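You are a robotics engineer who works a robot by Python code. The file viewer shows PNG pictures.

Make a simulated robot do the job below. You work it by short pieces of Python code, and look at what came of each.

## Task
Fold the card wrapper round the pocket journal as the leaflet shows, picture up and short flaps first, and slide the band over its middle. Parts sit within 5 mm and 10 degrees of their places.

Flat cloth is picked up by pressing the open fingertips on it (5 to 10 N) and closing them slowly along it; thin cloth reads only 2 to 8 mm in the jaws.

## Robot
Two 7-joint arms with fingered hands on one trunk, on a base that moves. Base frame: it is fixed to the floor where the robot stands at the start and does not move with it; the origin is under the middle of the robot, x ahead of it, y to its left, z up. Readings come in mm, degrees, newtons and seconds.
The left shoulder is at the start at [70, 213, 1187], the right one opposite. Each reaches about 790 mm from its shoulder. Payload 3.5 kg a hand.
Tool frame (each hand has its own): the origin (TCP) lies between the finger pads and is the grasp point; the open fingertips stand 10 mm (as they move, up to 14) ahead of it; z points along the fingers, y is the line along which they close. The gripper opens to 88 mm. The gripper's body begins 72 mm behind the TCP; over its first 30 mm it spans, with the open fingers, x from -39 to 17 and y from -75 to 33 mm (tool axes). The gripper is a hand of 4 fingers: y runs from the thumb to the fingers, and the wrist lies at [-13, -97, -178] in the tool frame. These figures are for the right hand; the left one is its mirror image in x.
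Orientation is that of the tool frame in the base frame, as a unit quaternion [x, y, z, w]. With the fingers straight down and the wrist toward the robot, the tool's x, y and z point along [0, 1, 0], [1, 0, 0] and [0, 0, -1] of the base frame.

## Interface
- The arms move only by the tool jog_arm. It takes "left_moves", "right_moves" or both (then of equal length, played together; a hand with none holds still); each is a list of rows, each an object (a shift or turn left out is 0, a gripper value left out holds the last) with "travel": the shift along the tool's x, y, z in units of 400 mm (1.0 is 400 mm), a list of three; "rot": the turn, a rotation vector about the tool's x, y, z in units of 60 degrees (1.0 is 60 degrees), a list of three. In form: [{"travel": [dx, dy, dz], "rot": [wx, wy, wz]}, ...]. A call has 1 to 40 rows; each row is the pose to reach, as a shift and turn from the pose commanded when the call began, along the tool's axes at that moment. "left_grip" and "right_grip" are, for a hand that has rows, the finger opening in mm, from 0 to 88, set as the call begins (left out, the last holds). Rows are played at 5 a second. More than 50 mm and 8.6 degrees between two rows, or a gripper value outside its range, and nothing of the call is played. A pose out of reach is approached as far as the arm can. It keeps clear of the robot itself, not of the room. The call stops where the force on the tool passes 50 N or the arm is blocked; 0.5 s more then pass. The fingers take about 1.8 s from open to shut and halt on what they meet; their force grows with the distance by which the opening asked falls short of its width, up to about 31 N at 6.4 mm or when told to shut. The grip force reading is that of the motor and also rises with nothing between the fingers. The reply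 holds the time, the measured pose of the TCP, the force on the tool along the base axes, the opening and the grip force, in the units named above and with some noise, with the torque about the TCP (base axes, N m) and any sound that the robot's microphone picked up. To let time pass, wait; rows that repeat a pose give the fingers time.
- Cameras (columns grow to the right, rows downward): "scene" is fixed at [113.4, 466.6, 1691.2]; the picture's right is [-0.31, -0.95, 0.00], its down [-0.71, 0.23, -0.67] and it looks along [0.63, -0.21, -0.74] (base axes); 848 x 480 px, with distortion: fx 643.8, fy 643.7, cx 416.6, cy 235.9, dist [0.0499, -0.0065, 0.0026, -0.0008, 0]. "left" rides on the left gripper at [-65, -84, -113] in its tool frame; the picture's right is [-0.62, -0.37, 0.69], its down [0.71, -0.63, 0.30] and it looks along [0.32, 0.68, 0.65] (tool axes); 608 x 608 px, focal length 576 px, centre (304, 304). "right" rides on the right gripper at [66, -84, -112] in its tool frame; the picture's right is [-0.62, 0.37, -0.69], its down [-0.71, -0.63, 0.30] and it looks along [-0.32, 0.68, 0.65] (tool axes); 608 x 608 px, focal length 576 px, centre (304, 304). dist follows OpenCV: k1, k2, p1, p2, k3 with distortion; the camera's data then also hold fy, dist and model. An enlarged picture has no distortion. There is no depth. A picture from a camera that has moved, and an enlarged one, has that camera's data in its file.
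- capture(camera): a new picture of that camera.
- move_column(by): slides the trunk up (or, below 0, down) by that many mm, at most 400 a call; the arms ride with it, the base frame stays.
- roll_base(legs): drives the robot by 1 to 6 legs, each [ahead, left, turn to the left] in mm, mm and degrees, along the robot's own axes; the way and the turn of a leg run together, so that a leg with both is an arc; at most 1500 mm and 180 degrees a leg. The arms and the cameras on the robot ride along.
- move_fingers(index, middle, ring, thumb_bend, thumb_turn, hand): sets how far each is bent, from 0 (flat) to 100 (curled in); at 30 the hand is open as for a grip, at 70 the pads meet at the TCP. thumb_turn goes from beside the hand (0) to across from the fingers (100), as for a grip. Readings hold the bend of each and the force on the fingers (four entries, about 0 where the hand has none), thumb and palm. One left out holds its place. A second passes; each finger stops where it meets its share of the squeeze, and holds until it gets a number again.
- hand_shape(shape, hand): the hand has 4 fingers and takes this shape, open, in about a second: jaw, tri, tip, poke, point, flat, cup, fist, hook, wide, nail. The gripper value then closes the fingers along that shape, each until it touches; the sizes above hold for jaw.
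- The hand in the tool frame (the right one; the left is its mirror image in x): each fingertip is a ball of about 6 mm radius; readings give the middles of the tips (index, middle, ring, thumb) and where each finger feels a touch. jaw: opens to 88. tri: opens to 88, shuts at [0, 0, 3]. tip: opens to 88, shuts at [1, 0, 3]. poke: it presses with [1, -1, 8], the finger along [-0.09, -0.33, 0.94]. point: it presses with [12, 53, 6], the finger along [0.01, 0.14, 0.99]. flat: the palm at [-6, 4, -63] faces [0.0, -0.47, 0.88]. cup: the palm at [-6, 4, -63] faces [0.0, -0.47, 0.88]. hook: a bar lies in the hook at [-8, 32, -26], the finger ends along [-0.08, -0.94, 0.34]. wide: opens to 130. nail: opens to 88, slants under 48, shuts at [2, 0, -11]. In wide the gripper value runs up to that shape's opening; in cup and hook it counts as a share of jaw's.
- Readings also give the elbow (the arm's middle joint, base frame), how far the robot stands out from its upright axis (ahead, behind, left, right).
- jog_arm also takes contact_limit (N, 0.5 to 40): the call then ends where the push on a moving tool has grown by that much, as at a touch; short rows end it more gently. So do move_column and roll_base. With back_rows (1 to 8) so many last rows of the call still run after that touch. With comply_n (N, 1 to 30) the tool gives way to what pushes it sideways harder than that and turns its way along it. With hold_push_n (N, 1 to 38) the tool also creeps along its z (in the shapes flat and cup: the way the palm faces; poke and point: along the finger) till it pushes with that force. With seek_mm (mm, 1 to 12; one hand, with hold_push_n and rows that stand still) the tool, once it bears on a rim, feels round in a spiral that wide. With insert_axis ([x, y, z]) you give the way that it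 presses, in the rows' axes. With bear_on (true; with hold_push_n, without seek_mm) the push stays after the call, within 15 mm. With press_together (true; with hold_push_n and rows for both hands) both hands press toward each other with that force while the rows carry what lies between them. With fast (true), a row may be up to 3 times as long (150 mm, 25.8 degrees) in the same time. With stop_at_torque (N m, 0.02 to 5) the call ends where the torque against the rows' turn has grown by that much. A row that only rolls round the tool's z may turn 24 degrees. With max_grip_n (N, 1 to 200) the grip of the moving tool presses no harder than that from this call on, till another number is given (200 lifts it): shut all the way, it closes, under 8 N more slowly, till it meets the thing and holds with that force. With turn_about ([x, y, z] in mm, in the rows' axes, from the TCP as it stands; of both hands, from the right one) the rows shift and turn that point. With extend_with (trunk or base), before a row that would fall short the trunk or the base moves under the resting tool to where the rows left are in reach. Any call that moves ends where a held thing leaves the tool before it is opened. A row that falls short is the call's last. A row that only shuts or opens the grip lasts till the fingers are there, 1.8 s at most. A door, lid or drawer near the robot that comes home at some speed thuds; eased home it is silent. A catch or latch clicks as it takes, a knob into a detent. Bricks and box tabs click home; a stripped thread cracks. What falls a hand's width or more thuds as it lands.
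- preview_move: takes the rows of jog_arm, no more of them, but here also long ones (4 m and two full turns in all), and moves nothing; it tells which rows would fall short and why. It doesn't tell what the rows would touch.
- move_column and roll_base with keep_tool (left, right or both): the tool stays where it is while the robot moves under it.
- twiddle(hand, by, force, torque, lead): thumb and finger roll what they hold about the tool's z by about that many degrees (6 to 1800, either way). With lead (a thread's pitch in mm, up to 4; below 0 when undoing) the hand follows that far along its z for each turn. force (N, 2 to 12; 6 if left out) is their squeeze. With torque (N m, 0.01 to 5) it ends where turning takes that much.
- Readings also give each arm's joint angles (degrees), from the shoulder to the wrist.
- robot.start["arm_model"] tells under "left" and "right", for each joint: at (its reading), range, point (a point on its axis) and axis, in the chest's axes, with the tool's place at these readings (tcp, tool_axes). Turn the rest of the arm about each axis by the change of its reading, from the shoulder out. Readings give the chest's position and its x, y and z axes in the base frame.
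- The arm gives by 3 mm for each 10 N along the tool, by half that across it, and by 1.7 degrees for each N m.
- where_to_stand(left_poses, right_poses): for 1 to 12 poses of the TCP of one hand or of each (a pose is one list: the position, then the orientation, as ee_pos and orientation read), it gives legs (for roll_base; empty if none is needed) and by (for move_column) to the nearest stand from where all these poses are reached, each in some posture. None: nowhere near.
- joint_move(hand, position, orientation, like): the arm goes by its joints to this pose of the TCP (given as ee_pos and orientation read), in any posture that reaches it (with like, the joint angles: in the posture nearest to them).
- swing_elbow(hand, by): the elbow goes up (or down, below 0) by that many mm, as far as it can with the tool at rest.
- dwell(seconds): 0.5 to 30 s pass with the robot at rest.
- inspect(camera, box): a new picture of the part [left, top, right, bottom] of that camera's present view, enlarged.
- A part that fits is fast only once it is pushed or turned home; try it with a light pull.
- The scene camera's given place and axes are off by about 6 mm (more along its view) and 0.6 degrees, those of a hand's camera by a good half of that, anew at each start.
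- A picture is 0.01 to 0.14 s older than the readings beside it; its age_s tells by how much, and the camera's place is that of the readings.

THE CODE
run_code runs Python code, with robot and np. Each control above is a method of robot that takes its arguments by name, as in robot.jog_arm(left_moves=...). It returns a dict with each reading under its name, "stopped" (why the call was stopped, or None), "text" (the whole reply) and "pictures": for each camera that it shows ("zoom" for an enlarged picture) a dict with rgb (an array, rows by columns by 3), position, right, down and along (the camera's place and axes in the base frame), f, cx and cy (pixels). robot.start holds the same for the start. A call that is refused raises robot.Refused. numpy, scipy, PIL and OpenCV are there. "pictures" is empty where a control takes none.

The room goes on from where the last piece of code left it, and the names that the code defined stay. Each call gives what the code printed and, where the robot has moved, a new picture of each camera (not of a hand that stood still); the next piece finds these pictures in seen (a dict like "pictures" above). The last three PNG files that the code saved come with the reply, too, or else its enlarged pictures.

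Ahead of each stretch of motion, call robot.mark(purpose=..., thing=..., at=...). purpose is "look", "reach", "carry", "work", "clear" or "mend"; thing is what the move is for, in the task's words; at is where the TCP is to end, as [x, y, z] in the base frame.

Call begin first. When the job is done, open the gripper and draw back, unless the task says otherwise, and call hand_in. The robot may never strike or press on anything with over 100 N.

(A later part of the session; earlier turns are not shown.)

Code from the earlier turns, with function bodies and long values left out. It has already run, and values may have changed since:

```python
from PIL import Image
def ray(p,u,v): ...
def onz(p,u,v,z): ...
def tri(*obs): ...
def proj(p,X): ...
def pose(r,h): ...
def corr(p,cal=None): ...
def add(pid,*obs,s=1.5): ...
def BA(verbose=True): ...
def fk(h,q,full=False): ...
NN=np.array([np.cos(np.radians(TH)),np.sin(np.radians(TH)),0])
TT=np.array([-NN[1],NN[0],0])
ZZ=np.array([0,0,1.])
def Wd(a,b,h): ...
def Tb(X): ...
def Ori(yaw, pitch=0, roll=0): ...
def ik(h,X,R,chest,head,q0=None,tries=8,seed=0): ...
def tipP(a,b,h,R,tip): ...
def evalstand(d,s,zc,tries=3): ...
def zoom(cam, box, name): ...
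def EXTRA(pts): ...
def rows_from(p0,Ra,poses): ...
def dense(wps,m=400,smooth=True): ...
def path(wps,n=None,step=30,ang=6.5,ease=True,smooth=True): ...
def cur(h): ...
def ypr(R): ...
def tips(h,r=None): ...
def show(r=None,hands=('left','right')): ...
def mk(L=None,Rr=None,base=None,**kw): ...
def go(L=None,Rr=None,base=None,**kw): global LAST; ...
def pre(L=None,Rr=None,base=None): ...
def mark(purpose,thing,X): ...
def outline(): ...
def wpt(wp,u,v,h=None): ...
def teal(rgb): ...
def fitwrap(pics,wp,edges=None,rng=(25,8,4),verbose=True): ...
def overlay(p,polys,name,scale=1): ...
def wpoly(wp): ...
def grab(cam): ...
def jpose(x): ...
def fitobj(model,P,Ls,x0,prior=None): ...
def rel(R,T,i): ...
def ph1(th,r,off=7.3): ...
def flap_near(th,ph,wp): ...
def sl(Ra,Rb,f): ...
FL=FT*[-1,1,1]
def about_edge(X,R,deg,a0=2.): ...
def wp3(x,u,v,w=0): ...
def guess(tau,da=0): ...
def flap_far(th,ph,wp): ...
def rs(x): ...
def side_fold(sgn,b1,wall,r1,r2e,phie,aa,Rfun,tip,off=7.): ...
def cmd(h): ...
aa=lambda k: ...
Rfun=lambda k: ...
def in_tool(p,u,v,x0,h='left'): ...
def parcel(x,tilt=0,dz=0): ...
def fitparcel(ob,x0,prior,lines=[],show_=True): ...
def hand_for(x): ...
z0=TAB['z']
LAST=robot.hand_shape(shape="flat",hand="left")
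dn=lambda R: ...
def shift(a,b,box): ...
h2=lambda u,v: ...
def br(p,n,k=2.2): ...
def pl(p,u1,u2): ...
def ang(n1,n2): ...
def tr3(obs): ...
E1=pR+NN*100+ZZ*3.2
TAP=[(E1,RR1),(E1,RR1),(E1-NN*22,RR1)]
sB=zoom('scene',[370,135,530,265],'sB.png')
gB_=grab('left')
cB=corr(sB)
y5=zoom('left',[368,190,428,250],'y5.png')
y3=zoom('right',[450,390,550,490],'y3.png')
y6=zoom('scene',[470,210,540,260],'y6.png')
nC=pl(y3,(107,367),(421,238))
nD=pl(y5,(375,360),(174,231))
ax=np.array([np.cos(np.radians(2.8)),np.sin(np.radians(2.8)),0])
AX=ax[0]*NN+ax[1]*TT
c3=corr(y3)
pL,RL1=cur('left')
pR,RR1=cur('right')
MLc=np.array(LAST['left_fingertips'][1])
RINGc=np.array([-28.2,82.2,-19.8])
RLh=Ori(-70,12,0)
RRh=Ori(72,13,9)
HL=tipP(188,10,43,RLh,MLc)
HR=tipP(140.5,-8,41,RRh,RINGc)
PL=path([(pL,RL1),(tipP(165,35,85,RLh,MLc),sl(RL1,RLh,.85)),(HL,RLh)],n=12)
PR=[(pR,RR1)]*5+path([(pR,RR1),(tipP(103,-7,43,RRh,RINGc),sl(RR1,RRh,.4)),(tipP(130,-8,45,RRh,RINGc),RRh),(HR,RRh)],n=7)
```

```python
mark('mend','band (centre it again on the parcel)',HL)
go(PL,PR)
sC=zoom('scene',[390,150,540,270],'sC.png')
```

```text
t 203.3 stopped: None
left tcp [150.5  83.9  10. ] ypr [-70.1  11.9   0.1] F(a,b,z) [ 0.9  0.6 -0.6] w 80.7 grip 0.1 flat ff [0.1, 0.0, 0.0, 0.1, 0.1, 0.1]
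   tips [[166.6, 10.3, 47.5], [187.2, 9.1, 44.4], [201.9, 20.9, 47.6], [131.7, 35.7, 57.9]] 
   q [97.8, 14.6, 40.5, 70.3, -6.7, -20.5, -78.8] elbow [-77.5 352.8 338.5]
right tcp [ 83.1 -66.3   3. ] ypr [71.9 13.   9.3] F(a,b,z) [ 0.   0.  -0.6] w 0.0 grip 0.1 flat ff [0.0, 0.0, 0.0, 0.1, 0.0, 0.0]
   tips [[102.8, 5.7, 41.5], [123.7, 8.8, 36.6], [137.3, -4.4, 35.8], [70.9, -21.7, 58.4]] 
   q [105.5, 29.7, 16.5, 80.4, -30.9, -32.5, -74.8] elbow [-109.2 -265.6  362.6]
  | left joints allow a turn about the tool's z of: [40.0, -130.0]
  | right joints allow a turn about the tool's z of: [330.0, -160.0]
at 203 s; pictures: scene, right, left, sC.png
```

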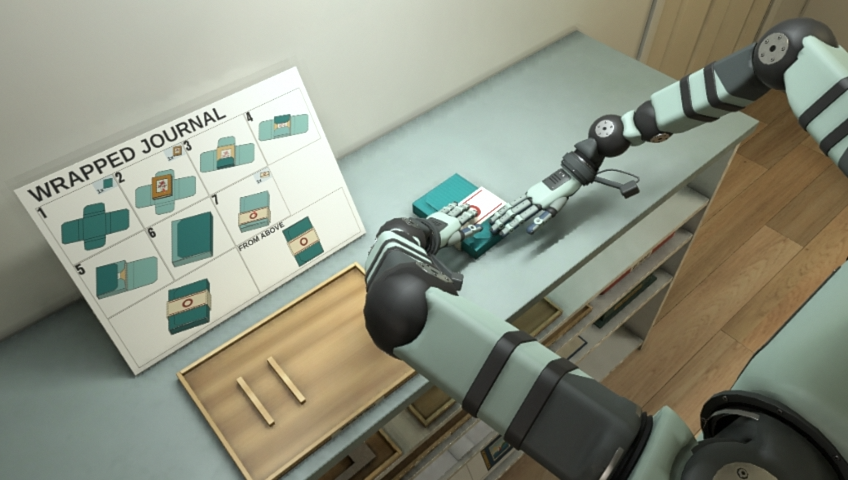

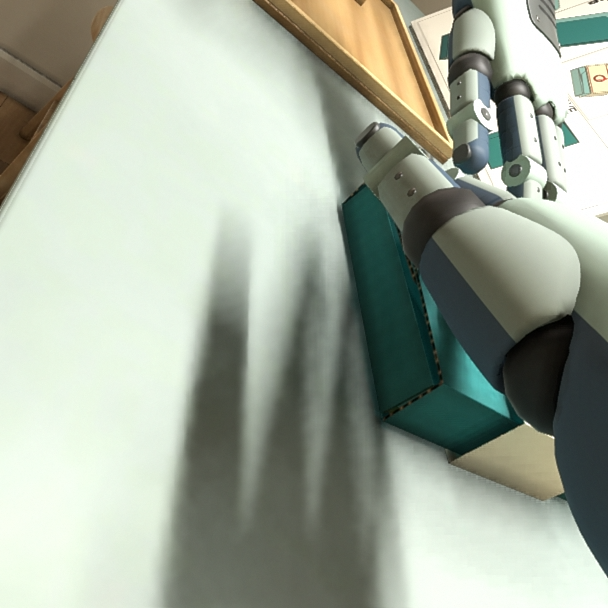

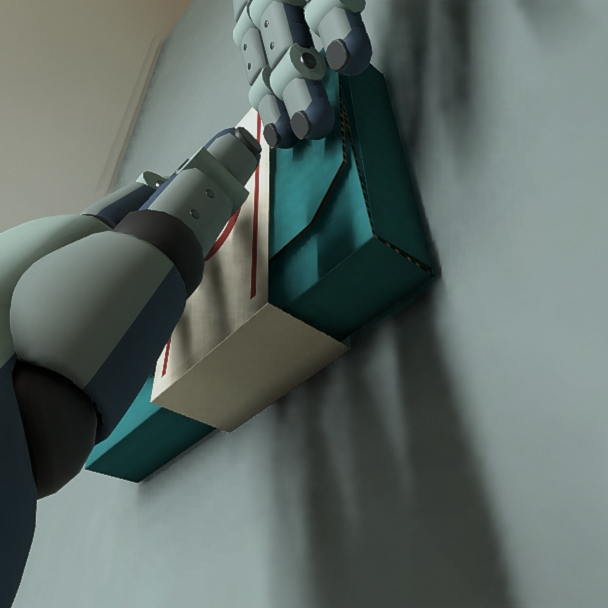

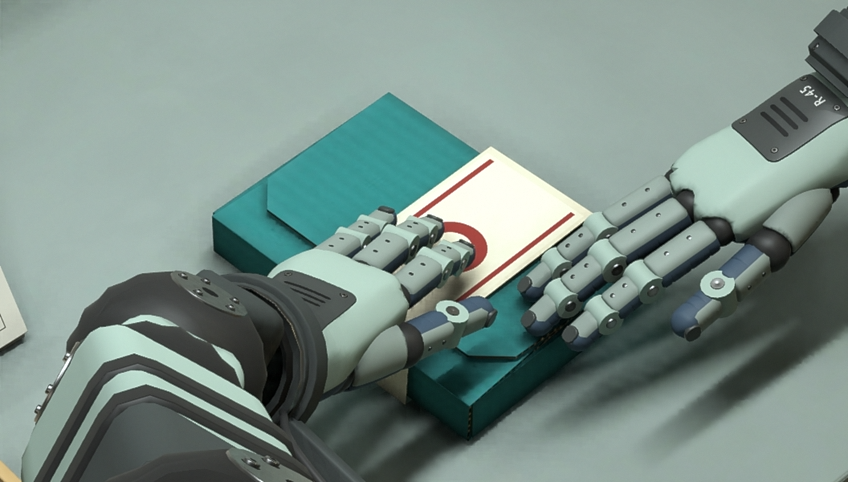

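```python
pL,RL1=cur('left');pR,RR1=cur('right')
print(dn(RL1),dn(RR1))
axis=(np.array(dn(RL1))+np.array(dn(RR1)))/2;axis=[float(v) for v in axis/np.linalg.norm(axis)]
PL=[(pL-ZZ*4,RL1)]+[(pL-ZZ*7,RL1)]*5
PR=[(pR+NN*2,RR1)]+[(pR+NN*2,RR1)]*5
mark('mend','band (centre it again on the parcel)',PL[-1][0])
go(PL,PR,hold_push_n=5,insert_axis=axis,bear_on=True)
sD=zoom('scene',[390,150,540,270],'sD.png')
for nm,box in (('far right corner',(360,80,420,130)),('far left',(200,190,260,260)),('band',(465,135,525,185))):
    print(nm,shift(sC,sD,box))
```

```text
[-0.0016092842087986337, -0.20619854644005914, 0.9785088500623496] [-0.16209307856339167, -0.22201837429277757, 0.9614747398440763]
t 205.0 stopped: None
left tcp [151.3  84.4  -0.4] ypr [-70.2  12.8   0.2] F(a,b,z) [1.2 0.5 5.4] w 80.7 grip 0.1 flat ff [0.5, 2.6, 1.9, 0.1, 0.0, 0.0]
   tips [[167.0, 11.6, 37.0], [187.9, 8.4, 37.1], [201.7, 22.8, 36.0], [132.0, 36.8, 48.0]] 
   q [95.5, 14.4, 40.4, 68.6, -8.3, -20.1, -79.6] elbow [-80.1 356.3 328.7]
right tcp [ 86.  -67.5  -3.2] ypr [72.  13.6  9.2] F(a,b,z) [-0.4 -1.2  3. ] w 0.0 grip 0.1 flat ff [0.1, 1.1, 1.9, 0.1, 0.1, 0.1]
   tips [[105.5, 4.2, 36.0], [126.1, 7.4, 33.1], [141.2, -5.6, 33.2], [73.5, -23.4, 52.5]] 
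   q [103.4, 29.6, 17.2, 78.5, -31.6, -32.5, -75.0] elbow [-110.7 -266.6  355.8]
  | left_touch: [[-9.8, 79.3, -14.9], [8.0, 89.5, -13.1], [27.0, 80.9, -15.2], -]
  | right_touch: [-, [-10.2, 89.3, -12.6], [-27.7, 82.4, -16.5], -]
  | left joints allow a turn about the tool's z of: [40.0, -130.0]
  | right joints allow a turn about the tool's z of: [180.0, -170.0]
far right corner (-1, 1, 1.0)
far left (0, 0, 1.0)
band (0, 0, 0.99)
at 205 s; pictures: scene, right, left, sD.png
```

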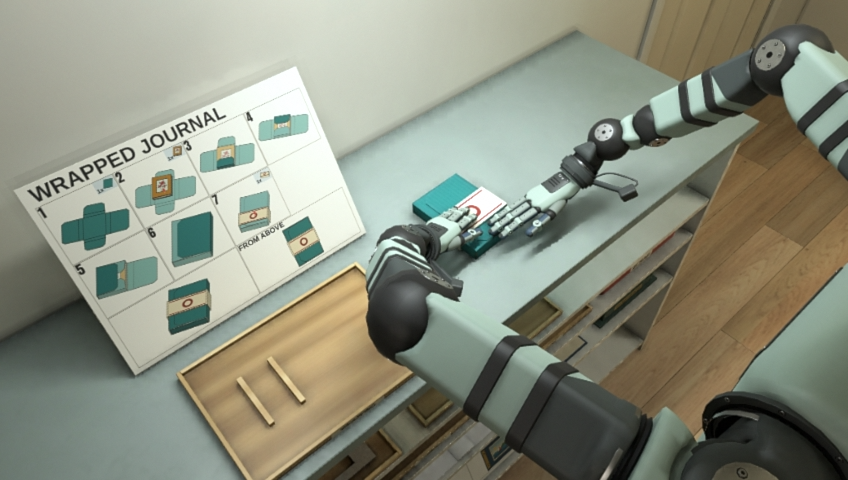

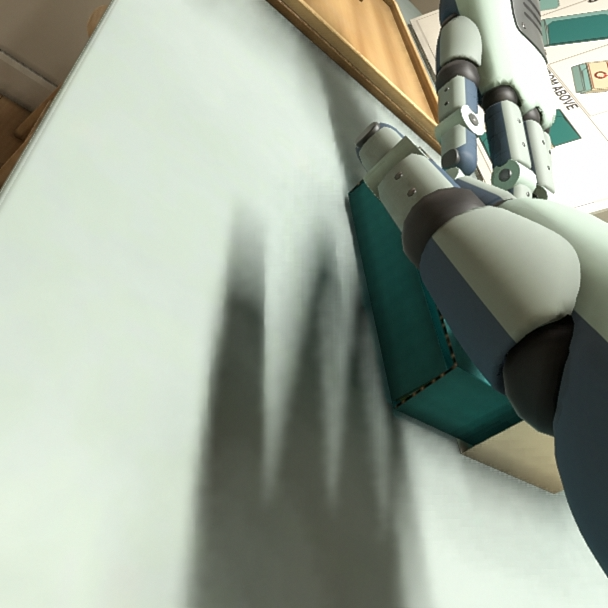

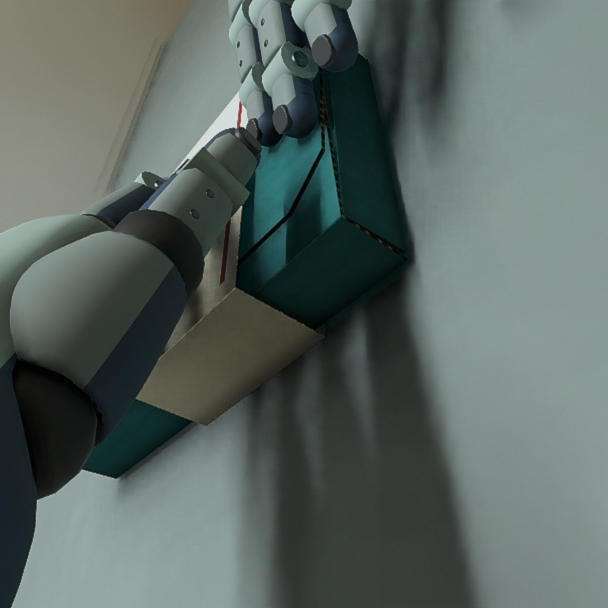

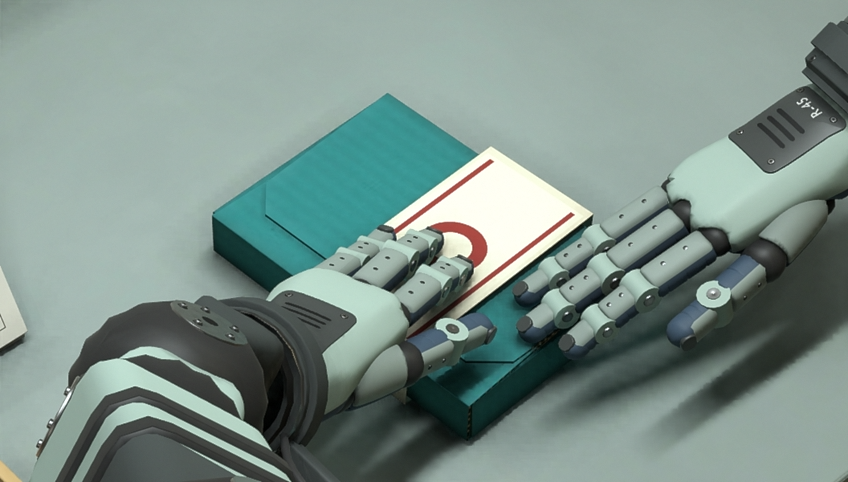

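```python
pR,RR1=cur('right')
PR=[(pR-AX*d,RR1) for d in (0.5,2.5,6,9.5,12.5,14.5)]
mark('mend','band (centre it again on the parcel)',PR[-1][0])
go(None,PR,hold_push_n=5,insert_axis=dn(RR1),bear_on=True)
sE=zoom('scene',[390,150,540,270],'sE.png')
def moved(p0,p1,uv,box,hh):
    dx,dy,q=shift(p0,p1,box)
    return (Tb(onz(corr(p1),uv[0]+dx,uv[1]+dy,z0+hh))).round(1),q
def state(p):
    A=moved(sD,p,(388,93),(360,80,420,125),28.2);B=moved(sD,p,(213,214),(200,195,250,260),25.2);C=moved(sD,p,(492,147),(478,135,525,185),31.2)
    print('trf',A,'tlf',B,'band far-right',C)
    print('far protrusion right',(A[0]-C[0])@ax)
state(sD);state(sE)
```

```text
t 206.8 stopped: None
right tcp [ 73.1 -67.6  -4.4] ypr [71.6 13.8  8.9] F(a,b,z) [1.9 0.2 3.2] w 0.0 grip 0.1 flat ff [0.0, 0.1, 3.3, 0.0, 0.1, 0.0]
   tips [[92.9, 3.9, 35.1], [112.3, 5.1, 28.9], [129.3, -6.2, 31.5], [60.6, -23.4, 51.3]] 
   q [105.0, 30.4, 15.4, 82.6, -31.8, -30.0, -76.7] elbow [-109.7 -270.8  360.1]
  | left_touch: [-, [8.9, 89.2, -13.1], -, -]
  | right_touch: [-, -, [-29.5, 82.8, -18.2], -]
  | right joints allow a turn about the tool's z of: [190.0, -160.0]
trf (array([276.6, -51.7,  28.2]), 1.0) tlf (array([272.6,  58.5,  25.2]), 1.0) band far-right (array([217.3, -59.9,  31.2]), 1.0)
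far protrusion right 59.62977205667109
trf (array([279. , -55.2,  28.2]), 0.99) tlf (array([274.9,  55.4,  25.2]), 0.99) band far-right (array([217.3, -59.9,  31.2]), 0.99)
far protrusion right 61.85593259200586
at 207 s; pictures: scene, right, sE.png
```

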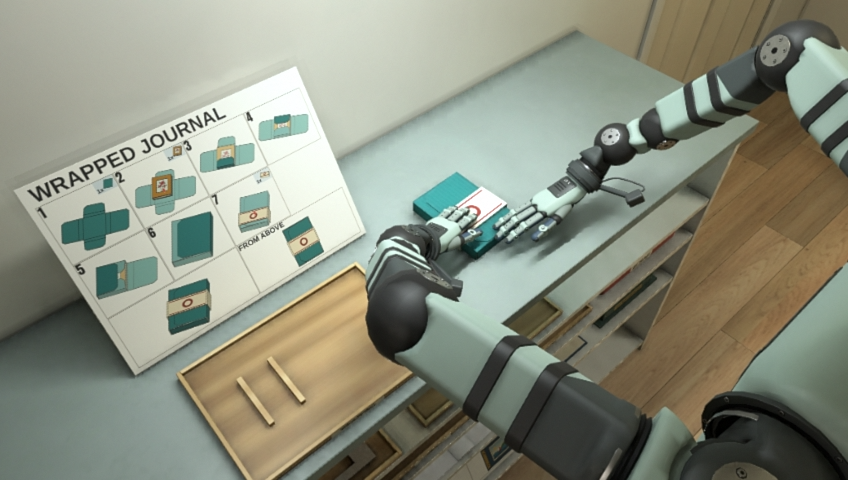

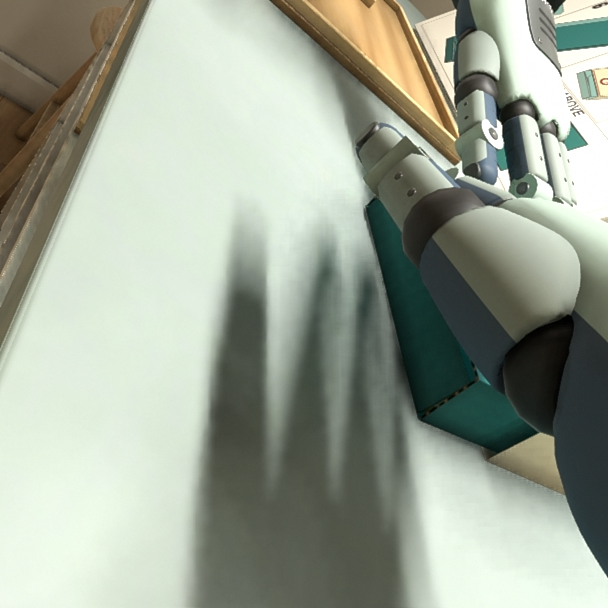

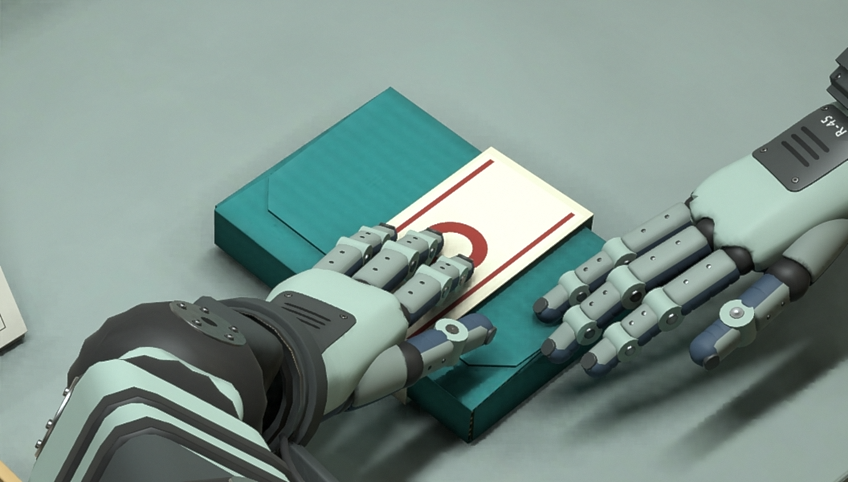

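```python
pLc,RL1=cmd('left');pRc,RR1=cmd('right')
MLc=np.array([9.4,89,-15.4]);MIDc=np.array([-9.6,89.6,-15.8])
RLk=Ori(-22,-28,-7);RRb=Ori(72,13,3)
HL=tipP(290,4.5,28,RLk,MLc);HR=tipP(187,-8,42,RRb,MIDc)
print([Tb(HL+RLk@np.array(t)).round(0).tolist() for t in FL])
print([Tb(HR+RRb@np.array(t)).round(1).tolist() for t in LAST['right_fingertips']])
wL=[(pLc,RL1),(pLc+ZZ*16+NN*3,RL1),(tipP(245,8,60,sl(RL1,RLk,.6),MLc),sl(RL1,RLk,.6)),(tipP(285,5,48,RLk,MLc),RLk),(HL,RLk)]
PL=path(wL,n=16)
wR=[(pRc,RR1),(pRc+ZZ*14+NN*1,RR1),(tipP(160,-6,49,RRb,MIDc),RRb),(HR,RRb)]
PRu=path(wR,n=60,ease=False)
idx=[3,7,10,12,13,15,18,22,27,33,40,47,53,57,59,59]
PR=[PRu[i] for i in idx]
for (p,R),(q,S) in zip(PL,PR): print(Tb(p+R@MLc).round(0),'thumb',Tb(p+R@FL[3]).round(0),'idx',Tb(p+R@FL[0]).round(0),'| R mid',Tb(q+S@MIDc).round(0),'ring',Tb(q+S@RINGc).round(0))
base={'left':(pLc,RL1),'right':(pRc,RR1)}
print(robot.preview_move(**mk(PL+[(HL-AX*22,RLk)],PR+[(HR-ZZ*8,RRb)],base))['text'])
```

```text
[[279.0, -10.0, 39.0], [290.0, 5.0, 28.0], [295.0, 23.0, 34.0], [252.0, -21.0, 74.0]]
[[165.8, -10.8, 44.9], [185.8, -9.6, 40.6], [202.5, -20.6, 45.2], [132.3, -37.7, 59.3]]
[189.   9.  37.] thumb [133.  38.  51.] idx [168.  11.  40.] | R mid [114.   7.  36.] ring [129.  -7.  35.]
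[191.   9.  48.] thumb [135.  38.  62.] idx [170.  11.  52.] | R mid [114.   7.  42.] ring [129.  -7.  41.]
[199.   9.  54.] thumb [142.  35.  72.] idx [178.  11.  59.] | R mid [116.   6.  45.] ring [131.  -7.  44.]
[208.  10.  60.] thumb [151.  31.  81.] idx [187.   9.  65.] | R mid [118.   6.  46.] ring [134.  -8.  45.]
[216.   9.  62.] thumb [159.  26.  87.] idx [196.   7.  69.] | R mid [120.   5.  46.] ring [135.  -8.  46.]
[224.   9.  63.] thumb [167.  20.  92.] idx [204.   5.  71.] | R mid [123.   4.  47.] ring [138.  -9.  46.]
[231.   8.  63.] thumb [175.  15.  95.] idx [211.   3.  72.] | R mid [127.   3.  47.] ring [142. -11.  47.]
[238.   8.  62.] thumb [183.  10.  97.] idx [219.   1.  71.] | R mid [132.   1.  48.] ring [147. -13.  48.]
[245.   8.  60.] thumb [192.   5.  98.] idx [227.  -1.  70.] | R mid [139.  -1.  48.] ring [155. -15.  49.]
[253.   7.  58.] thumb [203.  -1.  99.] idx [237.  -3.  69.] | R mid [148.  -4.  49.] ring [163. -17.  50.]
[262.   4.  57.] thumb [215.  -9.  99.] idx [247.  -7.  68.] | R mid [158.  -6.  49.] ring [173. -19.  50.]
[272.   2.  54.] thumb [228. -16.  99.] idx [258. -11.  66.] | R mid [169.  -7.  48.] ring [184. -20.  49.]
[281.   3.  51.] thumb [240. -20.  96.] idx [269. -12.  62.] | R mid [178.  -8.  45.] ring [193. -21.  47.]
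[287.   5.  43.] thumb [249. -20.  90.] idx [276. -10.  55.] | R mid [184.  -8.  43.] ring [199. -21.  44.]
[289.   5.  32.] thumb [251. -21.  78.] idx [278. -10.  43.] | R mid [187.  -8.  42.] ring [202. -21.  43.]
[290.   5.  28.] thumb [252. -21.  74.] idx [279. -10.  39.] | R mid [187.  -8.  42.] ring [202. -21.  43.]
left hand would fall short: row 12, 13, 14, 15, 16, 17 (row 12: the arm is stretched; short by 8.0 mm and 4.0 degrees; no clear posture reaches the last pose from here; it does with the base 100.0 mm ahead and 0.0 to the left; it does with the tool turned by [19.0, -22.0, -8.0] degrees about the base axes; with extend_with the robot looks for a place from which the rows are in reach)
left fingertips at the last pose, as now bent (base frame): [[900.0, 159.0, 894.0], [905.0, 178.0, 884.0], [899.0, 196.0, 888.0], [880.0, 139.0, 928.0]]
right fingertips at the last pose, as now bent (base frame): [[815.0, 124.0, 893.0], [832.0, 134.0, 889.0], [852.0, 130.0, 893.0], [795.0, 85.0, 907.0]]
at 207 s; pictures: scene
```

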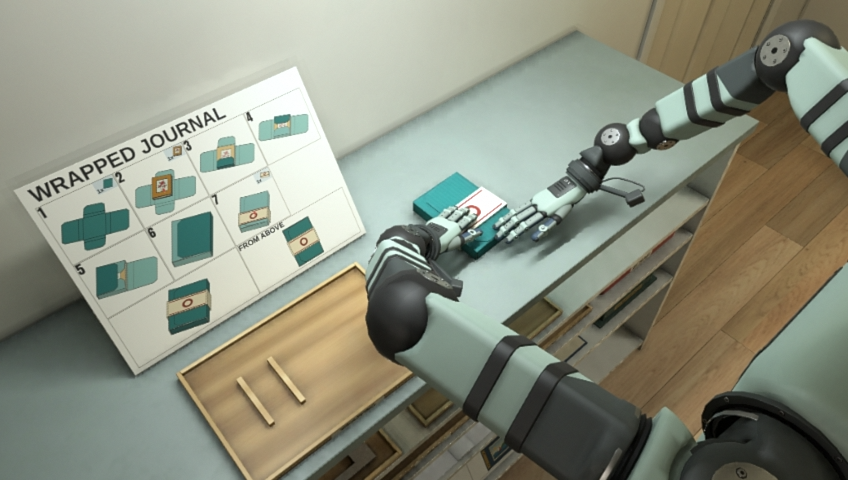

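```python
MB=np.array([9,50.5,3.])
RLk=Ori(-33,15,0)
HL=tipP(291,4.5,27.5,RLk,MB)
print([Tb(HL+RLk@np.array(t)).round(0).tolist() for t in FL],Tb(HL))
UP=HL+ZZ*18
wL=[(pLc,RL1),(pLc+ZZ*15+NN*3,RL1),((pLc+UP)/2+ZZ*16,sl(RL1,RLk,.5)),(UP,RLk)]
PL=path(wL,n=12)
idx=[3,8,11,13,16,21,28,37,46,54,58,59]
PR=[PRu[i] for i in idx]
for (p,R),(q,S) in zip(PL,PR): print(Tb(p+R@MLc).round(0),'thumb',Tb(p+R@FL[3]).round(0),'idx',Tb(p+R@FL[0]).round(0),'| R mid',Tb(q+S@MIDc).round(0),'ring',Tb(q+S@RINGc).round(0))
print(robot.preview_move(**mk(PL+[(HL,RLk),(HL-AX*24,RLk)],PR+[(HR-ZZ*6,RRb)]*2,base))['text'])
```

```text
[[300.0, -24.0, 59.0], [318.0, -13.0, 55.0], [323.0, 6.0, 60.0], [255.0, -23.0, 68.0]] [244.5  23.9  17.3]
[189.   9.  37.] thumb [133.  38.  51.] idx [168.  11.  41.] | R mid [114.   7.  36.] ring [129.  -7.  35.]
[192.   9.  48.] thumb [136.  38.  62.] idx [171.  11.  52.] | R mid [114.   7.  44.] ring [130.  -7.  43.]
[204.   9.  56.] thumb [146.  34.  70.] idx [183.  10.  60.] | R mid [117.   6.  45.] ring [132.  -8.  45.]
[219.   6.  62.] thumb [159.  26.  75.] idx [198.   5.  65.] | R mid [120.   5.  46.] ring [135.  -8.  46.]
[235.   1.  66.] thumb [174.  17.  79.] idx [214.  -2.  69.] | R mid [124.   4.  47.] ring [139. -10.  47.]
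[251.  -4.  68.] thumb [188.   8.  82.] idx [230.  -8.  72.] | R mid [131.   1.  48.] ring [146. -12.  48.]
[265.  -6.  70.] thumb [202.   1.  83.] idx [244. -12.  73.] | R mid [141.  -2.  48.] ring [156. -15.  49.]
[280.  -8.  71.] thumb [216.  -6.  84.] idx [259. -15.  75.] | R mid [154.  -5.  49.] ring [169. -19.  50.]
[294. -10.  72.] thumb [230. -12.  85.] idx [274. -19.  76.] | R mid [167.  -7.  48.] ring [183. -20.  50.]
[307. -12.  73.] thumb [244. -18.  86.] idx [288. -21.  76.] | R mid [180.  -8.  45.] ring [195. -21.  46.]
[316. -13.  73.] thumb [253. -22.  86.] idx [297. -23.  77.] | R mid [186.  -8.  43.] ring [201. -21.  44.]
[318. -13.  73.] thumb [255. -23.  86.] idx [300. -24.  77.] | R mid [187.  -8.  42.] ring [202. -21.  43.]
every row is in reach
left fingertips at the last pose, as now bent (base frame): [[923.0, 155.0, 913.0], [936.0, 172.0, 911.0], [930.0, 191.0, 912.0], [883.0, 137.0, 922.0]]
right fingertips at the last pose, as now bent (base frame): [[815.0, 124.0, 896.0], [832.0, 134.0, 891.0], [852.0, 130.0, 895.0], [795.0, 85.0, 909.0]]
at 207 s; pictures: scene
```

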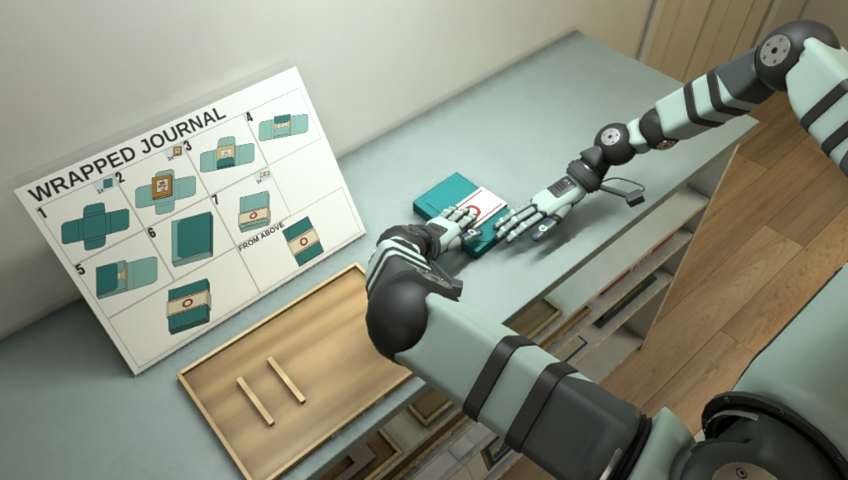

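```python
mark('mend','band (centre it again on the parcel)',UP)
go(PL,PR,base)
LAST=robot.move_fingers(middle=30,hand='left');show()
print(LAST['left_fingertips'],LAST['left_bend'])
sF=zoom('scene',[390,150,540,270],'sF.png')
gF=grab('left');Image.fromarray(gF['rgb']).resize((1216,1216),Image.LANCZOS).save('gl.png')
```

```text
t 210.4 stopped: None
left tcp [243.5  23.   32.1] ypr [-32.9  14.2   0.2] F(a,b,z) [ 0.4 -0.1  0.5] w 80.7 grip 0.1 flat ff [0.0, 0.0, 0.1, 0.0, 0.0, 0.0]
   tips [[299.2, -26.3, 71.8], [317.0, -14.4, 69.5], [321.3, 4.8, 71.3], [255.9, -25.9, 81.4]] 
   q [94.3, -2.0, 48.3, 53.0, 13.7, 3.0, -51.3] elbow [-74.6 268.4 325.6]
right tcp [148.2 -83.    5.9] ypr [72.3 12.   3.4] F(a,b,z) [-0.   0.7  0. ] w 0.0 grip 0.1 flat ff [0.0, 0.0, 0.1, 0.0, 0.1, 0.0]
   tips [[163.9, -9.0, 42.5], [183.6, -6.0, 39.7], [200.4, -19.9, 40.9], [130.7, -35.9, 57.7]] 
   q [98.4, 26.6, 21.0, 61.5, -31.9, -39.0, -72.7] elbow [-101.3 -247.9  335.8]
  | left joints allow a turn about the tool's z of: [30.0, -50.0]
  | right joints allow a turn about the tool's z of: [160.0, -30.0]
t 211.4 stopped: None
left tcp [243.6  23.   32.3] ypr [-32.9  14.3   0.1] F(a,b,z) [0.4 0.4 0.2] w 30.0 grip 0.0 fingers ff [0.0, 0.0, 0.0, 0.1, 0.0, 0.0]
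   tips [[299.4, -26.2, 72.1], [310.8, -8.1, 55.1], [321.4, 5.0, 71.5], [256.0, -25.8, 81.7]] 
   q [94.3, -2.0, 48.3, 53.0, 13.7, 3.0, -51.3] elbow [-74.6 268.4 325.6]
right tcp [148.1 -82.8   5.8] ypr [72.3 12.   3.4] F(a,b,z) [ 0.7 -0.2  0.2] w 0.0 grip 0.1 flat ff [0.1, 0.0, 0.0, 0.0, 0.1, 0.0]
   tips [[163.8, -8.8, 42.4], [183.5, -5.8, 39.6], [200.3, -19.7, 40.8], [130.5, -35.8, 57.6]] 
   q [98.4, 26.5, 21.0, 61.5, -31.9, -39.0, -72.7] elbow [-101.3 -247.9  335.8]
[[-10.9, 81.1, -20.5], [10.4, 76.7, -4.0], [27.2, 82.5, -19.5], [-34.1, 48.0, -38.9]] [0.0, 8.0, 0.0, 32.0, 0.0]
at 211 s; pictures: scene, right, left, sF.png, gl.png
```

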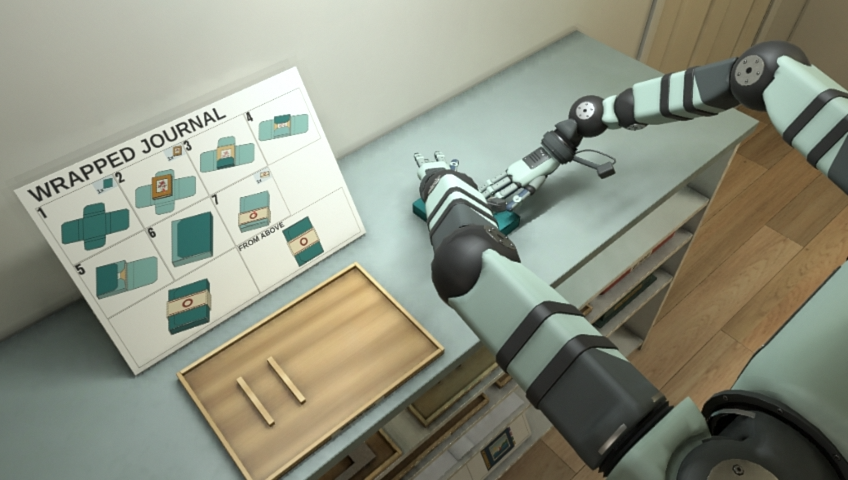

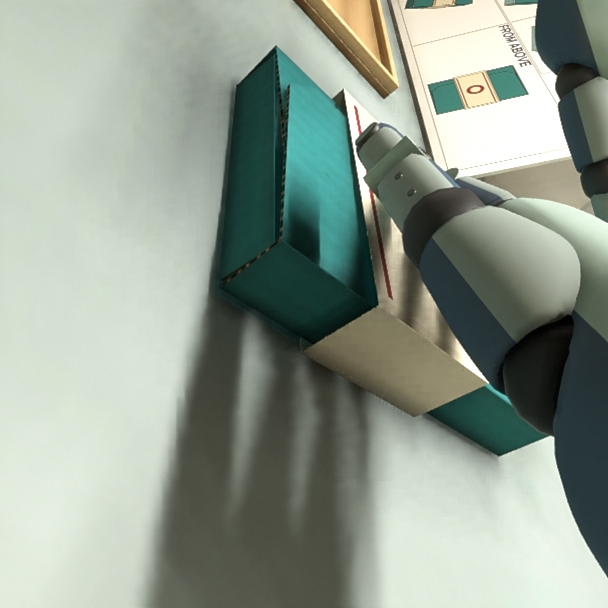

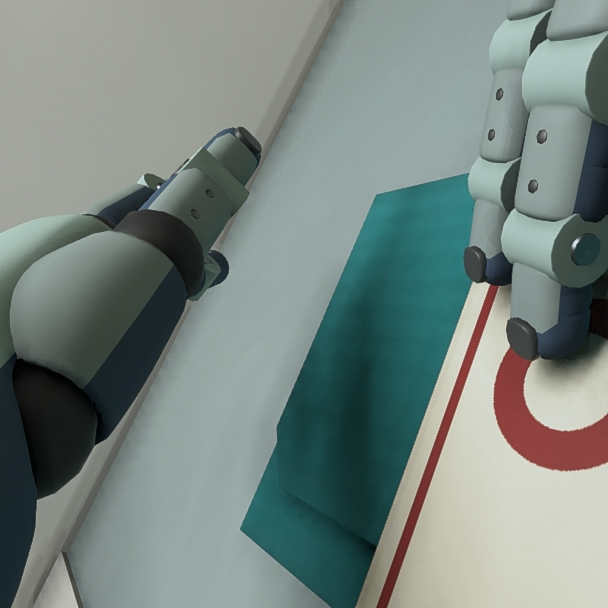

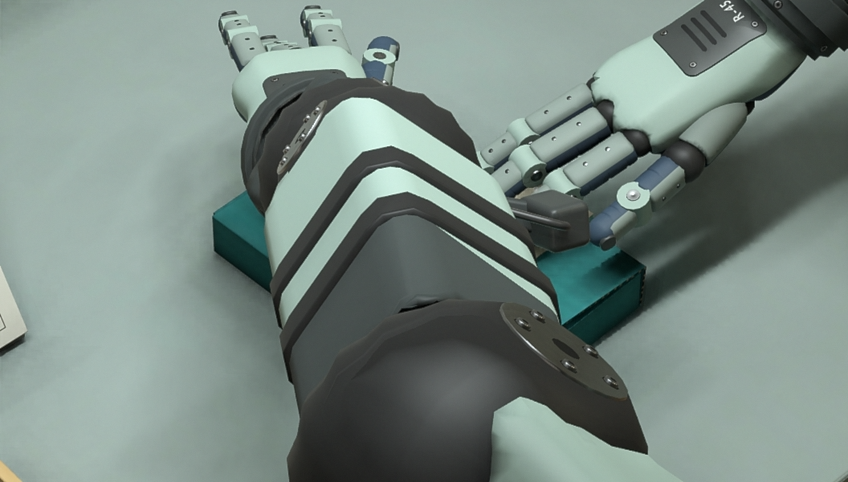

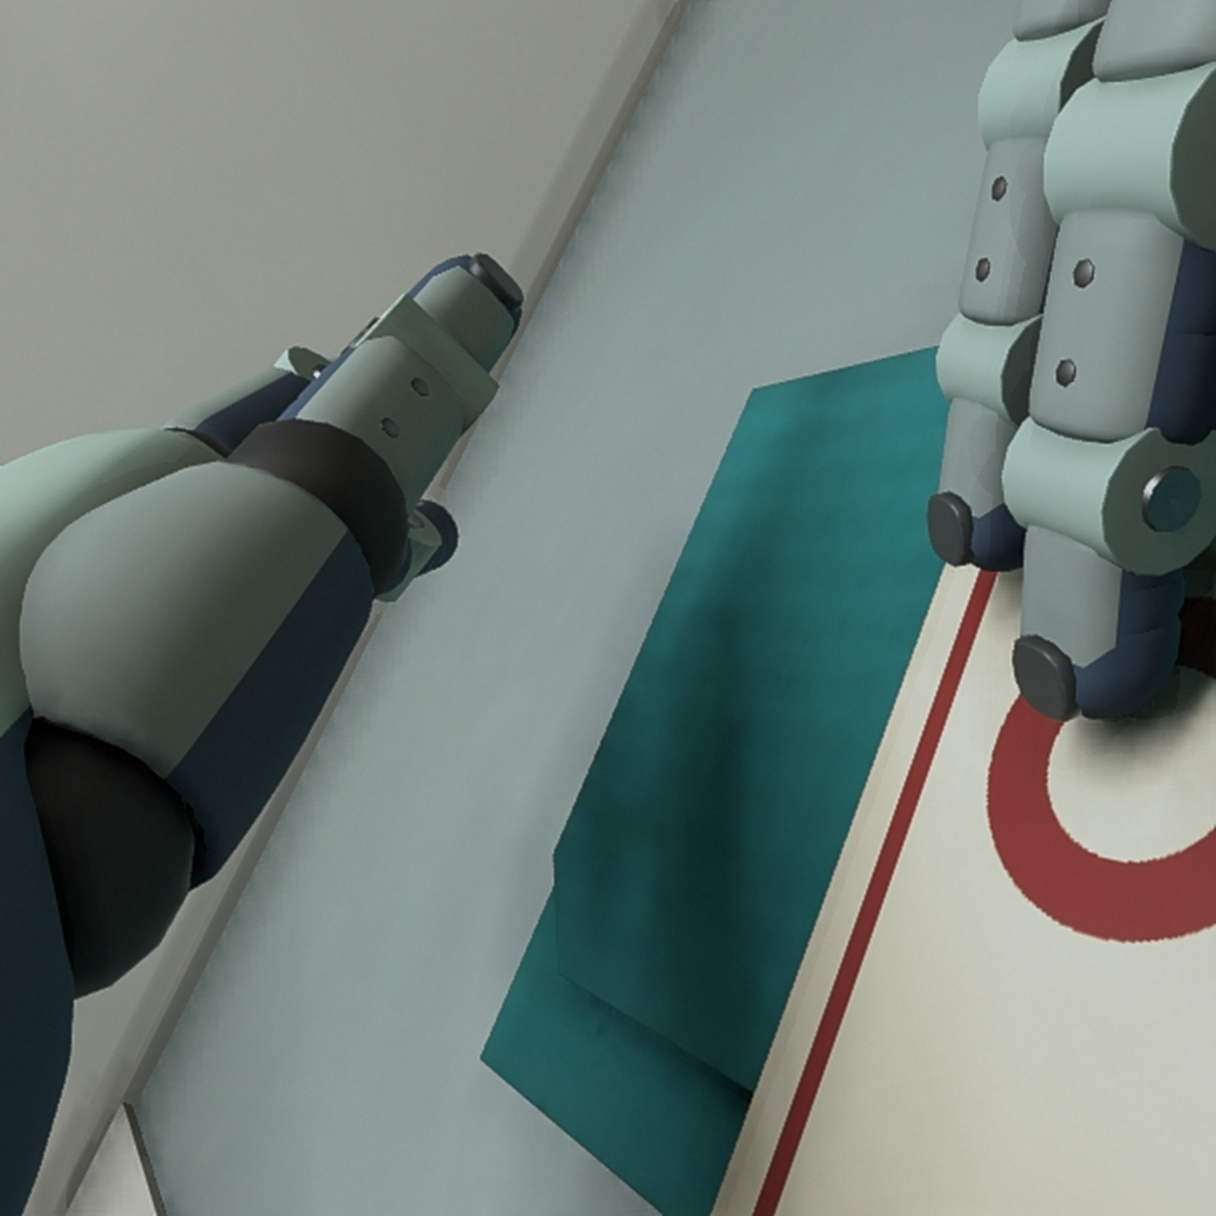

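```python
r=robot.capture(camera='left');print(r['text'][:1500])
print(LAST['text'])
```

```text
taken
clock: 211.4
left_ee_pos: [874.4, 185.5, 891.7]
left_orientation: [0.757, 0.641, 0.081, 0.094]
left_contact_force: [0.2, 0.5, 0.2]
left_mean force: [0.13, 0.09, 0.1]
left_moment: [0.03, -0.01, 0.04]
left_width: 30.0
left_grasp_force: 0.0
left_shape: fingers
left_bend: [0.0, 8.0, 0.0, 32.0, 0.0]
left_finger forces: [0.0, 0.0, 0.0, 0.1, 0.0, 0.0]
left_fingertips: [[-10.9, 81.1, -20.5], [10.4, 76.7, -4.0], [27.2, 82.5, -19.5], [-34.1, 48.0, -38.9]]
left_joint angles: [94.3, -2.0, 48.3, 53.0, 13.7, 3.0, -51.3]
left_elbow: [484.9, 284.4, 1185.0]
right_ee_pos: [828.8, 50.5, 865.2]
right_orientation: [-0.046, 0.993, 0.103, -0.035]
right_contact_force: [0.7, 0.1, 0.2]
right_mean force: [0.09, 0.0, 0.19]
right_moment: [0.0, 0.01, 0.01]
right_width: 0.0
right_grasp_force: 0.1
right_shape: flat
right_bend: [0.0, 1.0, 0.0, 70.0, 0.0]
right_finger forces: [0.1, 0.0, 0.0, 0.0, 0.1, 0.0]
right_fingertips: [[9.8, 81.1, -19.7], [-8.2, 89.4, -16.1], [-28.3, 82.0, -20.2], [34.1, 49.0, -40.6]]
right_joint angles: [98.4, 26.5, 21.0, 61.5, -31.9, -39.0, -72.7]
right_elbow: [665.5, -200.0, 1195.2]
trunk travel left (down, up): [-743.0, 97.0]
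robot x, y, heading: [219.5, -27.7, 23.3]
stands out: [770.0, 265.0, 275.0, 407.0]
chest position: [228.2, -27.8, 1182.2]
chest axes: [[0.9184, 0.3957, -0.0043], [-0.3957, 0.9184, 0.0011], [0.0044, 0.0007, 1.0]]
at 211 s; pictures: none, as the robot has not moved
```

```python
pR,RR1=cur('right')
PR=[(pR-ZZ*2,RR1)]*6
mark('mend','band (hold it still)',PR[-1][0])
go(None,PR,hold_push_n=5.5,insert_axis=dn(RR1),bear_on=True)
show(hands=['left']);print(LAST['left_fingertips'],LAST['left_bend'])
```

```text
t 213.1 stopped: None
right tcp [149.6 -82.4  -2.3] ypr [72.1 13.   3.1] F(a,b,z) [-0.8 -1.3  4.9] w 0.0 grip 0.1 flat ff [0.3, 3.5, 1.4, 0.0, 0.0, 0.0]
   tips [[164.6, -9.0, 35.9], [186.3, -5.6, 35.8], [200.4, -19.0, 36.0], [131.6, -36.0, 50.0]] 
   q [96.4, 26.7, 22.0, 59.7, -32.8, -39.2, -73.0] elbow [-100.2 -249.3  325.3]
  | right_touch: [[8.6, 80.7, -14.6], [-8.9, 90.5, -14.1], [-28.0, 81.3, -16.7], -]
  | right joints allow a turn about the tool's z of: [160.0, -30.0]
t 213.1 stopped: None
left tcp [242.5  24.1  32.5] ypr [-32.9  14.3   0.1] F(a,b,z) [-0.5  0.9  0. ] w 30.1 grip 0.0 fingers ff [0.0, 0.0, 0.0, 0.0, 0.0, 0.0]
   tips [[298.3, -25.1, 72.3], [309.6, -7.7, 54.6], [320.3, 6.1, 71.7], [255.0, -24.7, 81.9]] 
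   q [94.2, -2.0, 48.3, 52.9, 13.7, 2.9, -51.3] elbow [-74.6 268.4 325.6]
  | right_touch: [[8.6, 80.7, -14.6], [-8.9, 90.5, -14.1], [-28.0, 81.3, -16.7], -]
  | right joints allow a turn about the tool's z of: [160.0, -30.0]
[[-10.9, 81.1, -20.5], [9.8, 76.8, -3.3], [27.2, 82.5, -19.5], [-34.1, 48.0, -38.9]] [0.0, 9.0, 0.0, 32.0, 0.0]
at 213 s; pictures: scene, right
```

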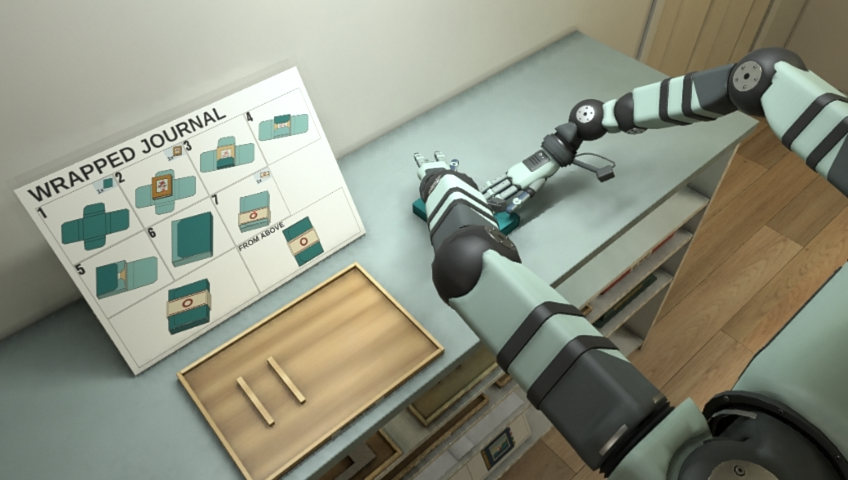

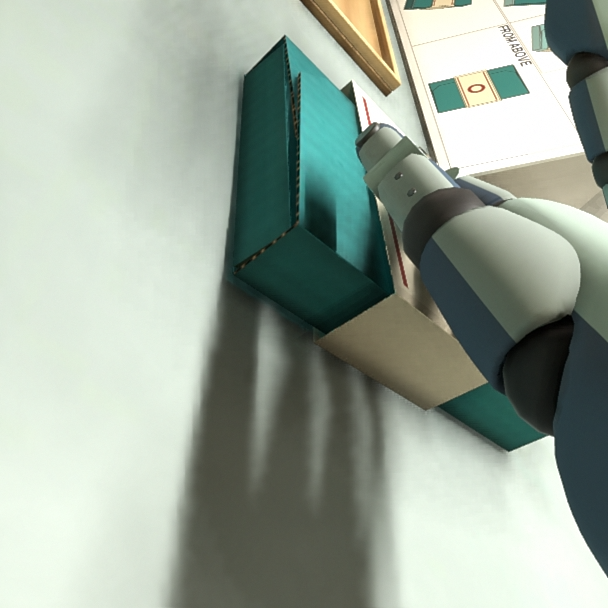

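```python
pL,RL1=cur('left')
mark('mend','card wrapper (hook the far edge of its flaps)',pL-ZZ*10)
go([(pL-ZZ*5,RL1),(pL-ZZ*10,RL1)],None,max_grip_n=200)
LAST=robot.move_fingers(middle=30,hand='left');show()
print(LAST['left_fingertips'],LAST['left_bend'])
gG=grab('left');Image.fromarray(gG['rgb']).resize((1216,1216),Image.LANCZOS).save('gl.png')
sG=zoom('scene',[400,185,540,250],'sG.png')
```

```text
t 214.2 stopped: None
left tcp [241.5  25.2  20.9] ypr [-32.9  14.3   0.1] F(a,b,z) [ 0.5 -0.  -0.6] w 30.2 grip 0.0 fingers ff [0.0, 0.0, 0.0, 0.0, 0.1, 0.0]
   tips [[297.3, -24.0, 60.7], [299.6, -1.0, 33.3], [319.3, 7.2, 60.1], [253.9, -23.6, 70.3]] 
   q [92.7, -2.5, 47.7, 51.5, 12.7, 2.9, -51.6] elbow [-74.2 264.6 316.1]
  | right_touch: [-, [-9.5, 88.3, -14.0], [-26.6, 81.8, -16.9], -]
  | left joints allow a turn about the tool's z of: [30.0, -50.0]
t 215.4 stopped: None
left tcp [241.2  24.9  21.3] ypr [-32.9  14.3   0.1] F(a,b,z) [0.5 0.4 0.1] w 30.2 grip 0.0 fingers ff [0.0, 0.0, 0.0, 0.0, 0.0, 0.0]
   tips [[297.0, -24.3, 61.1], [286.9, 5.6, 30.9], [319.1, 6.8, 60.5], [253.7, -23.9, 70.7]] 
   q [92.7, -2.5, 47.7, 51.5, 12.7, 2.9, -51.6] elbow [-74.2 264.6 316.1]
right tcp [149.5 -83.8  -1.2] ypr [72.3 13.3  3. ] F(a,b,z) [-0.5 -0.6  5.3] w 0.0 grip 0.3 flat ff [0.0, 4.0, 1.8, 0.1, 0.0, 0.1]
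   tips [[164.5, -10.4, 37.0], [185.1, -7.3, 35.3], [200.3, -20.8, 35.6], [131.4, -37.7, 51.3]] 
   q [96.5, 26.8, 22.0, 59.8, -32.9, -39.1, -73.0] elbow [ -98.7 -253.1  325.1]
  | right_touch: [-, [-8.6, 88.5, -13.2], [-28.6, 81.3, -15.6], -]
[[-10.9, 81.1, -20.5], [8.7, 49.7, 2.7], [27.2, 82.5, -19.5], [-34.1, 48.0, -38.9]] [0.0, 30.0, 0.0, 33.0, 5.0]
at 215 s; pictures: scene, left, gl.png, sG.png
```

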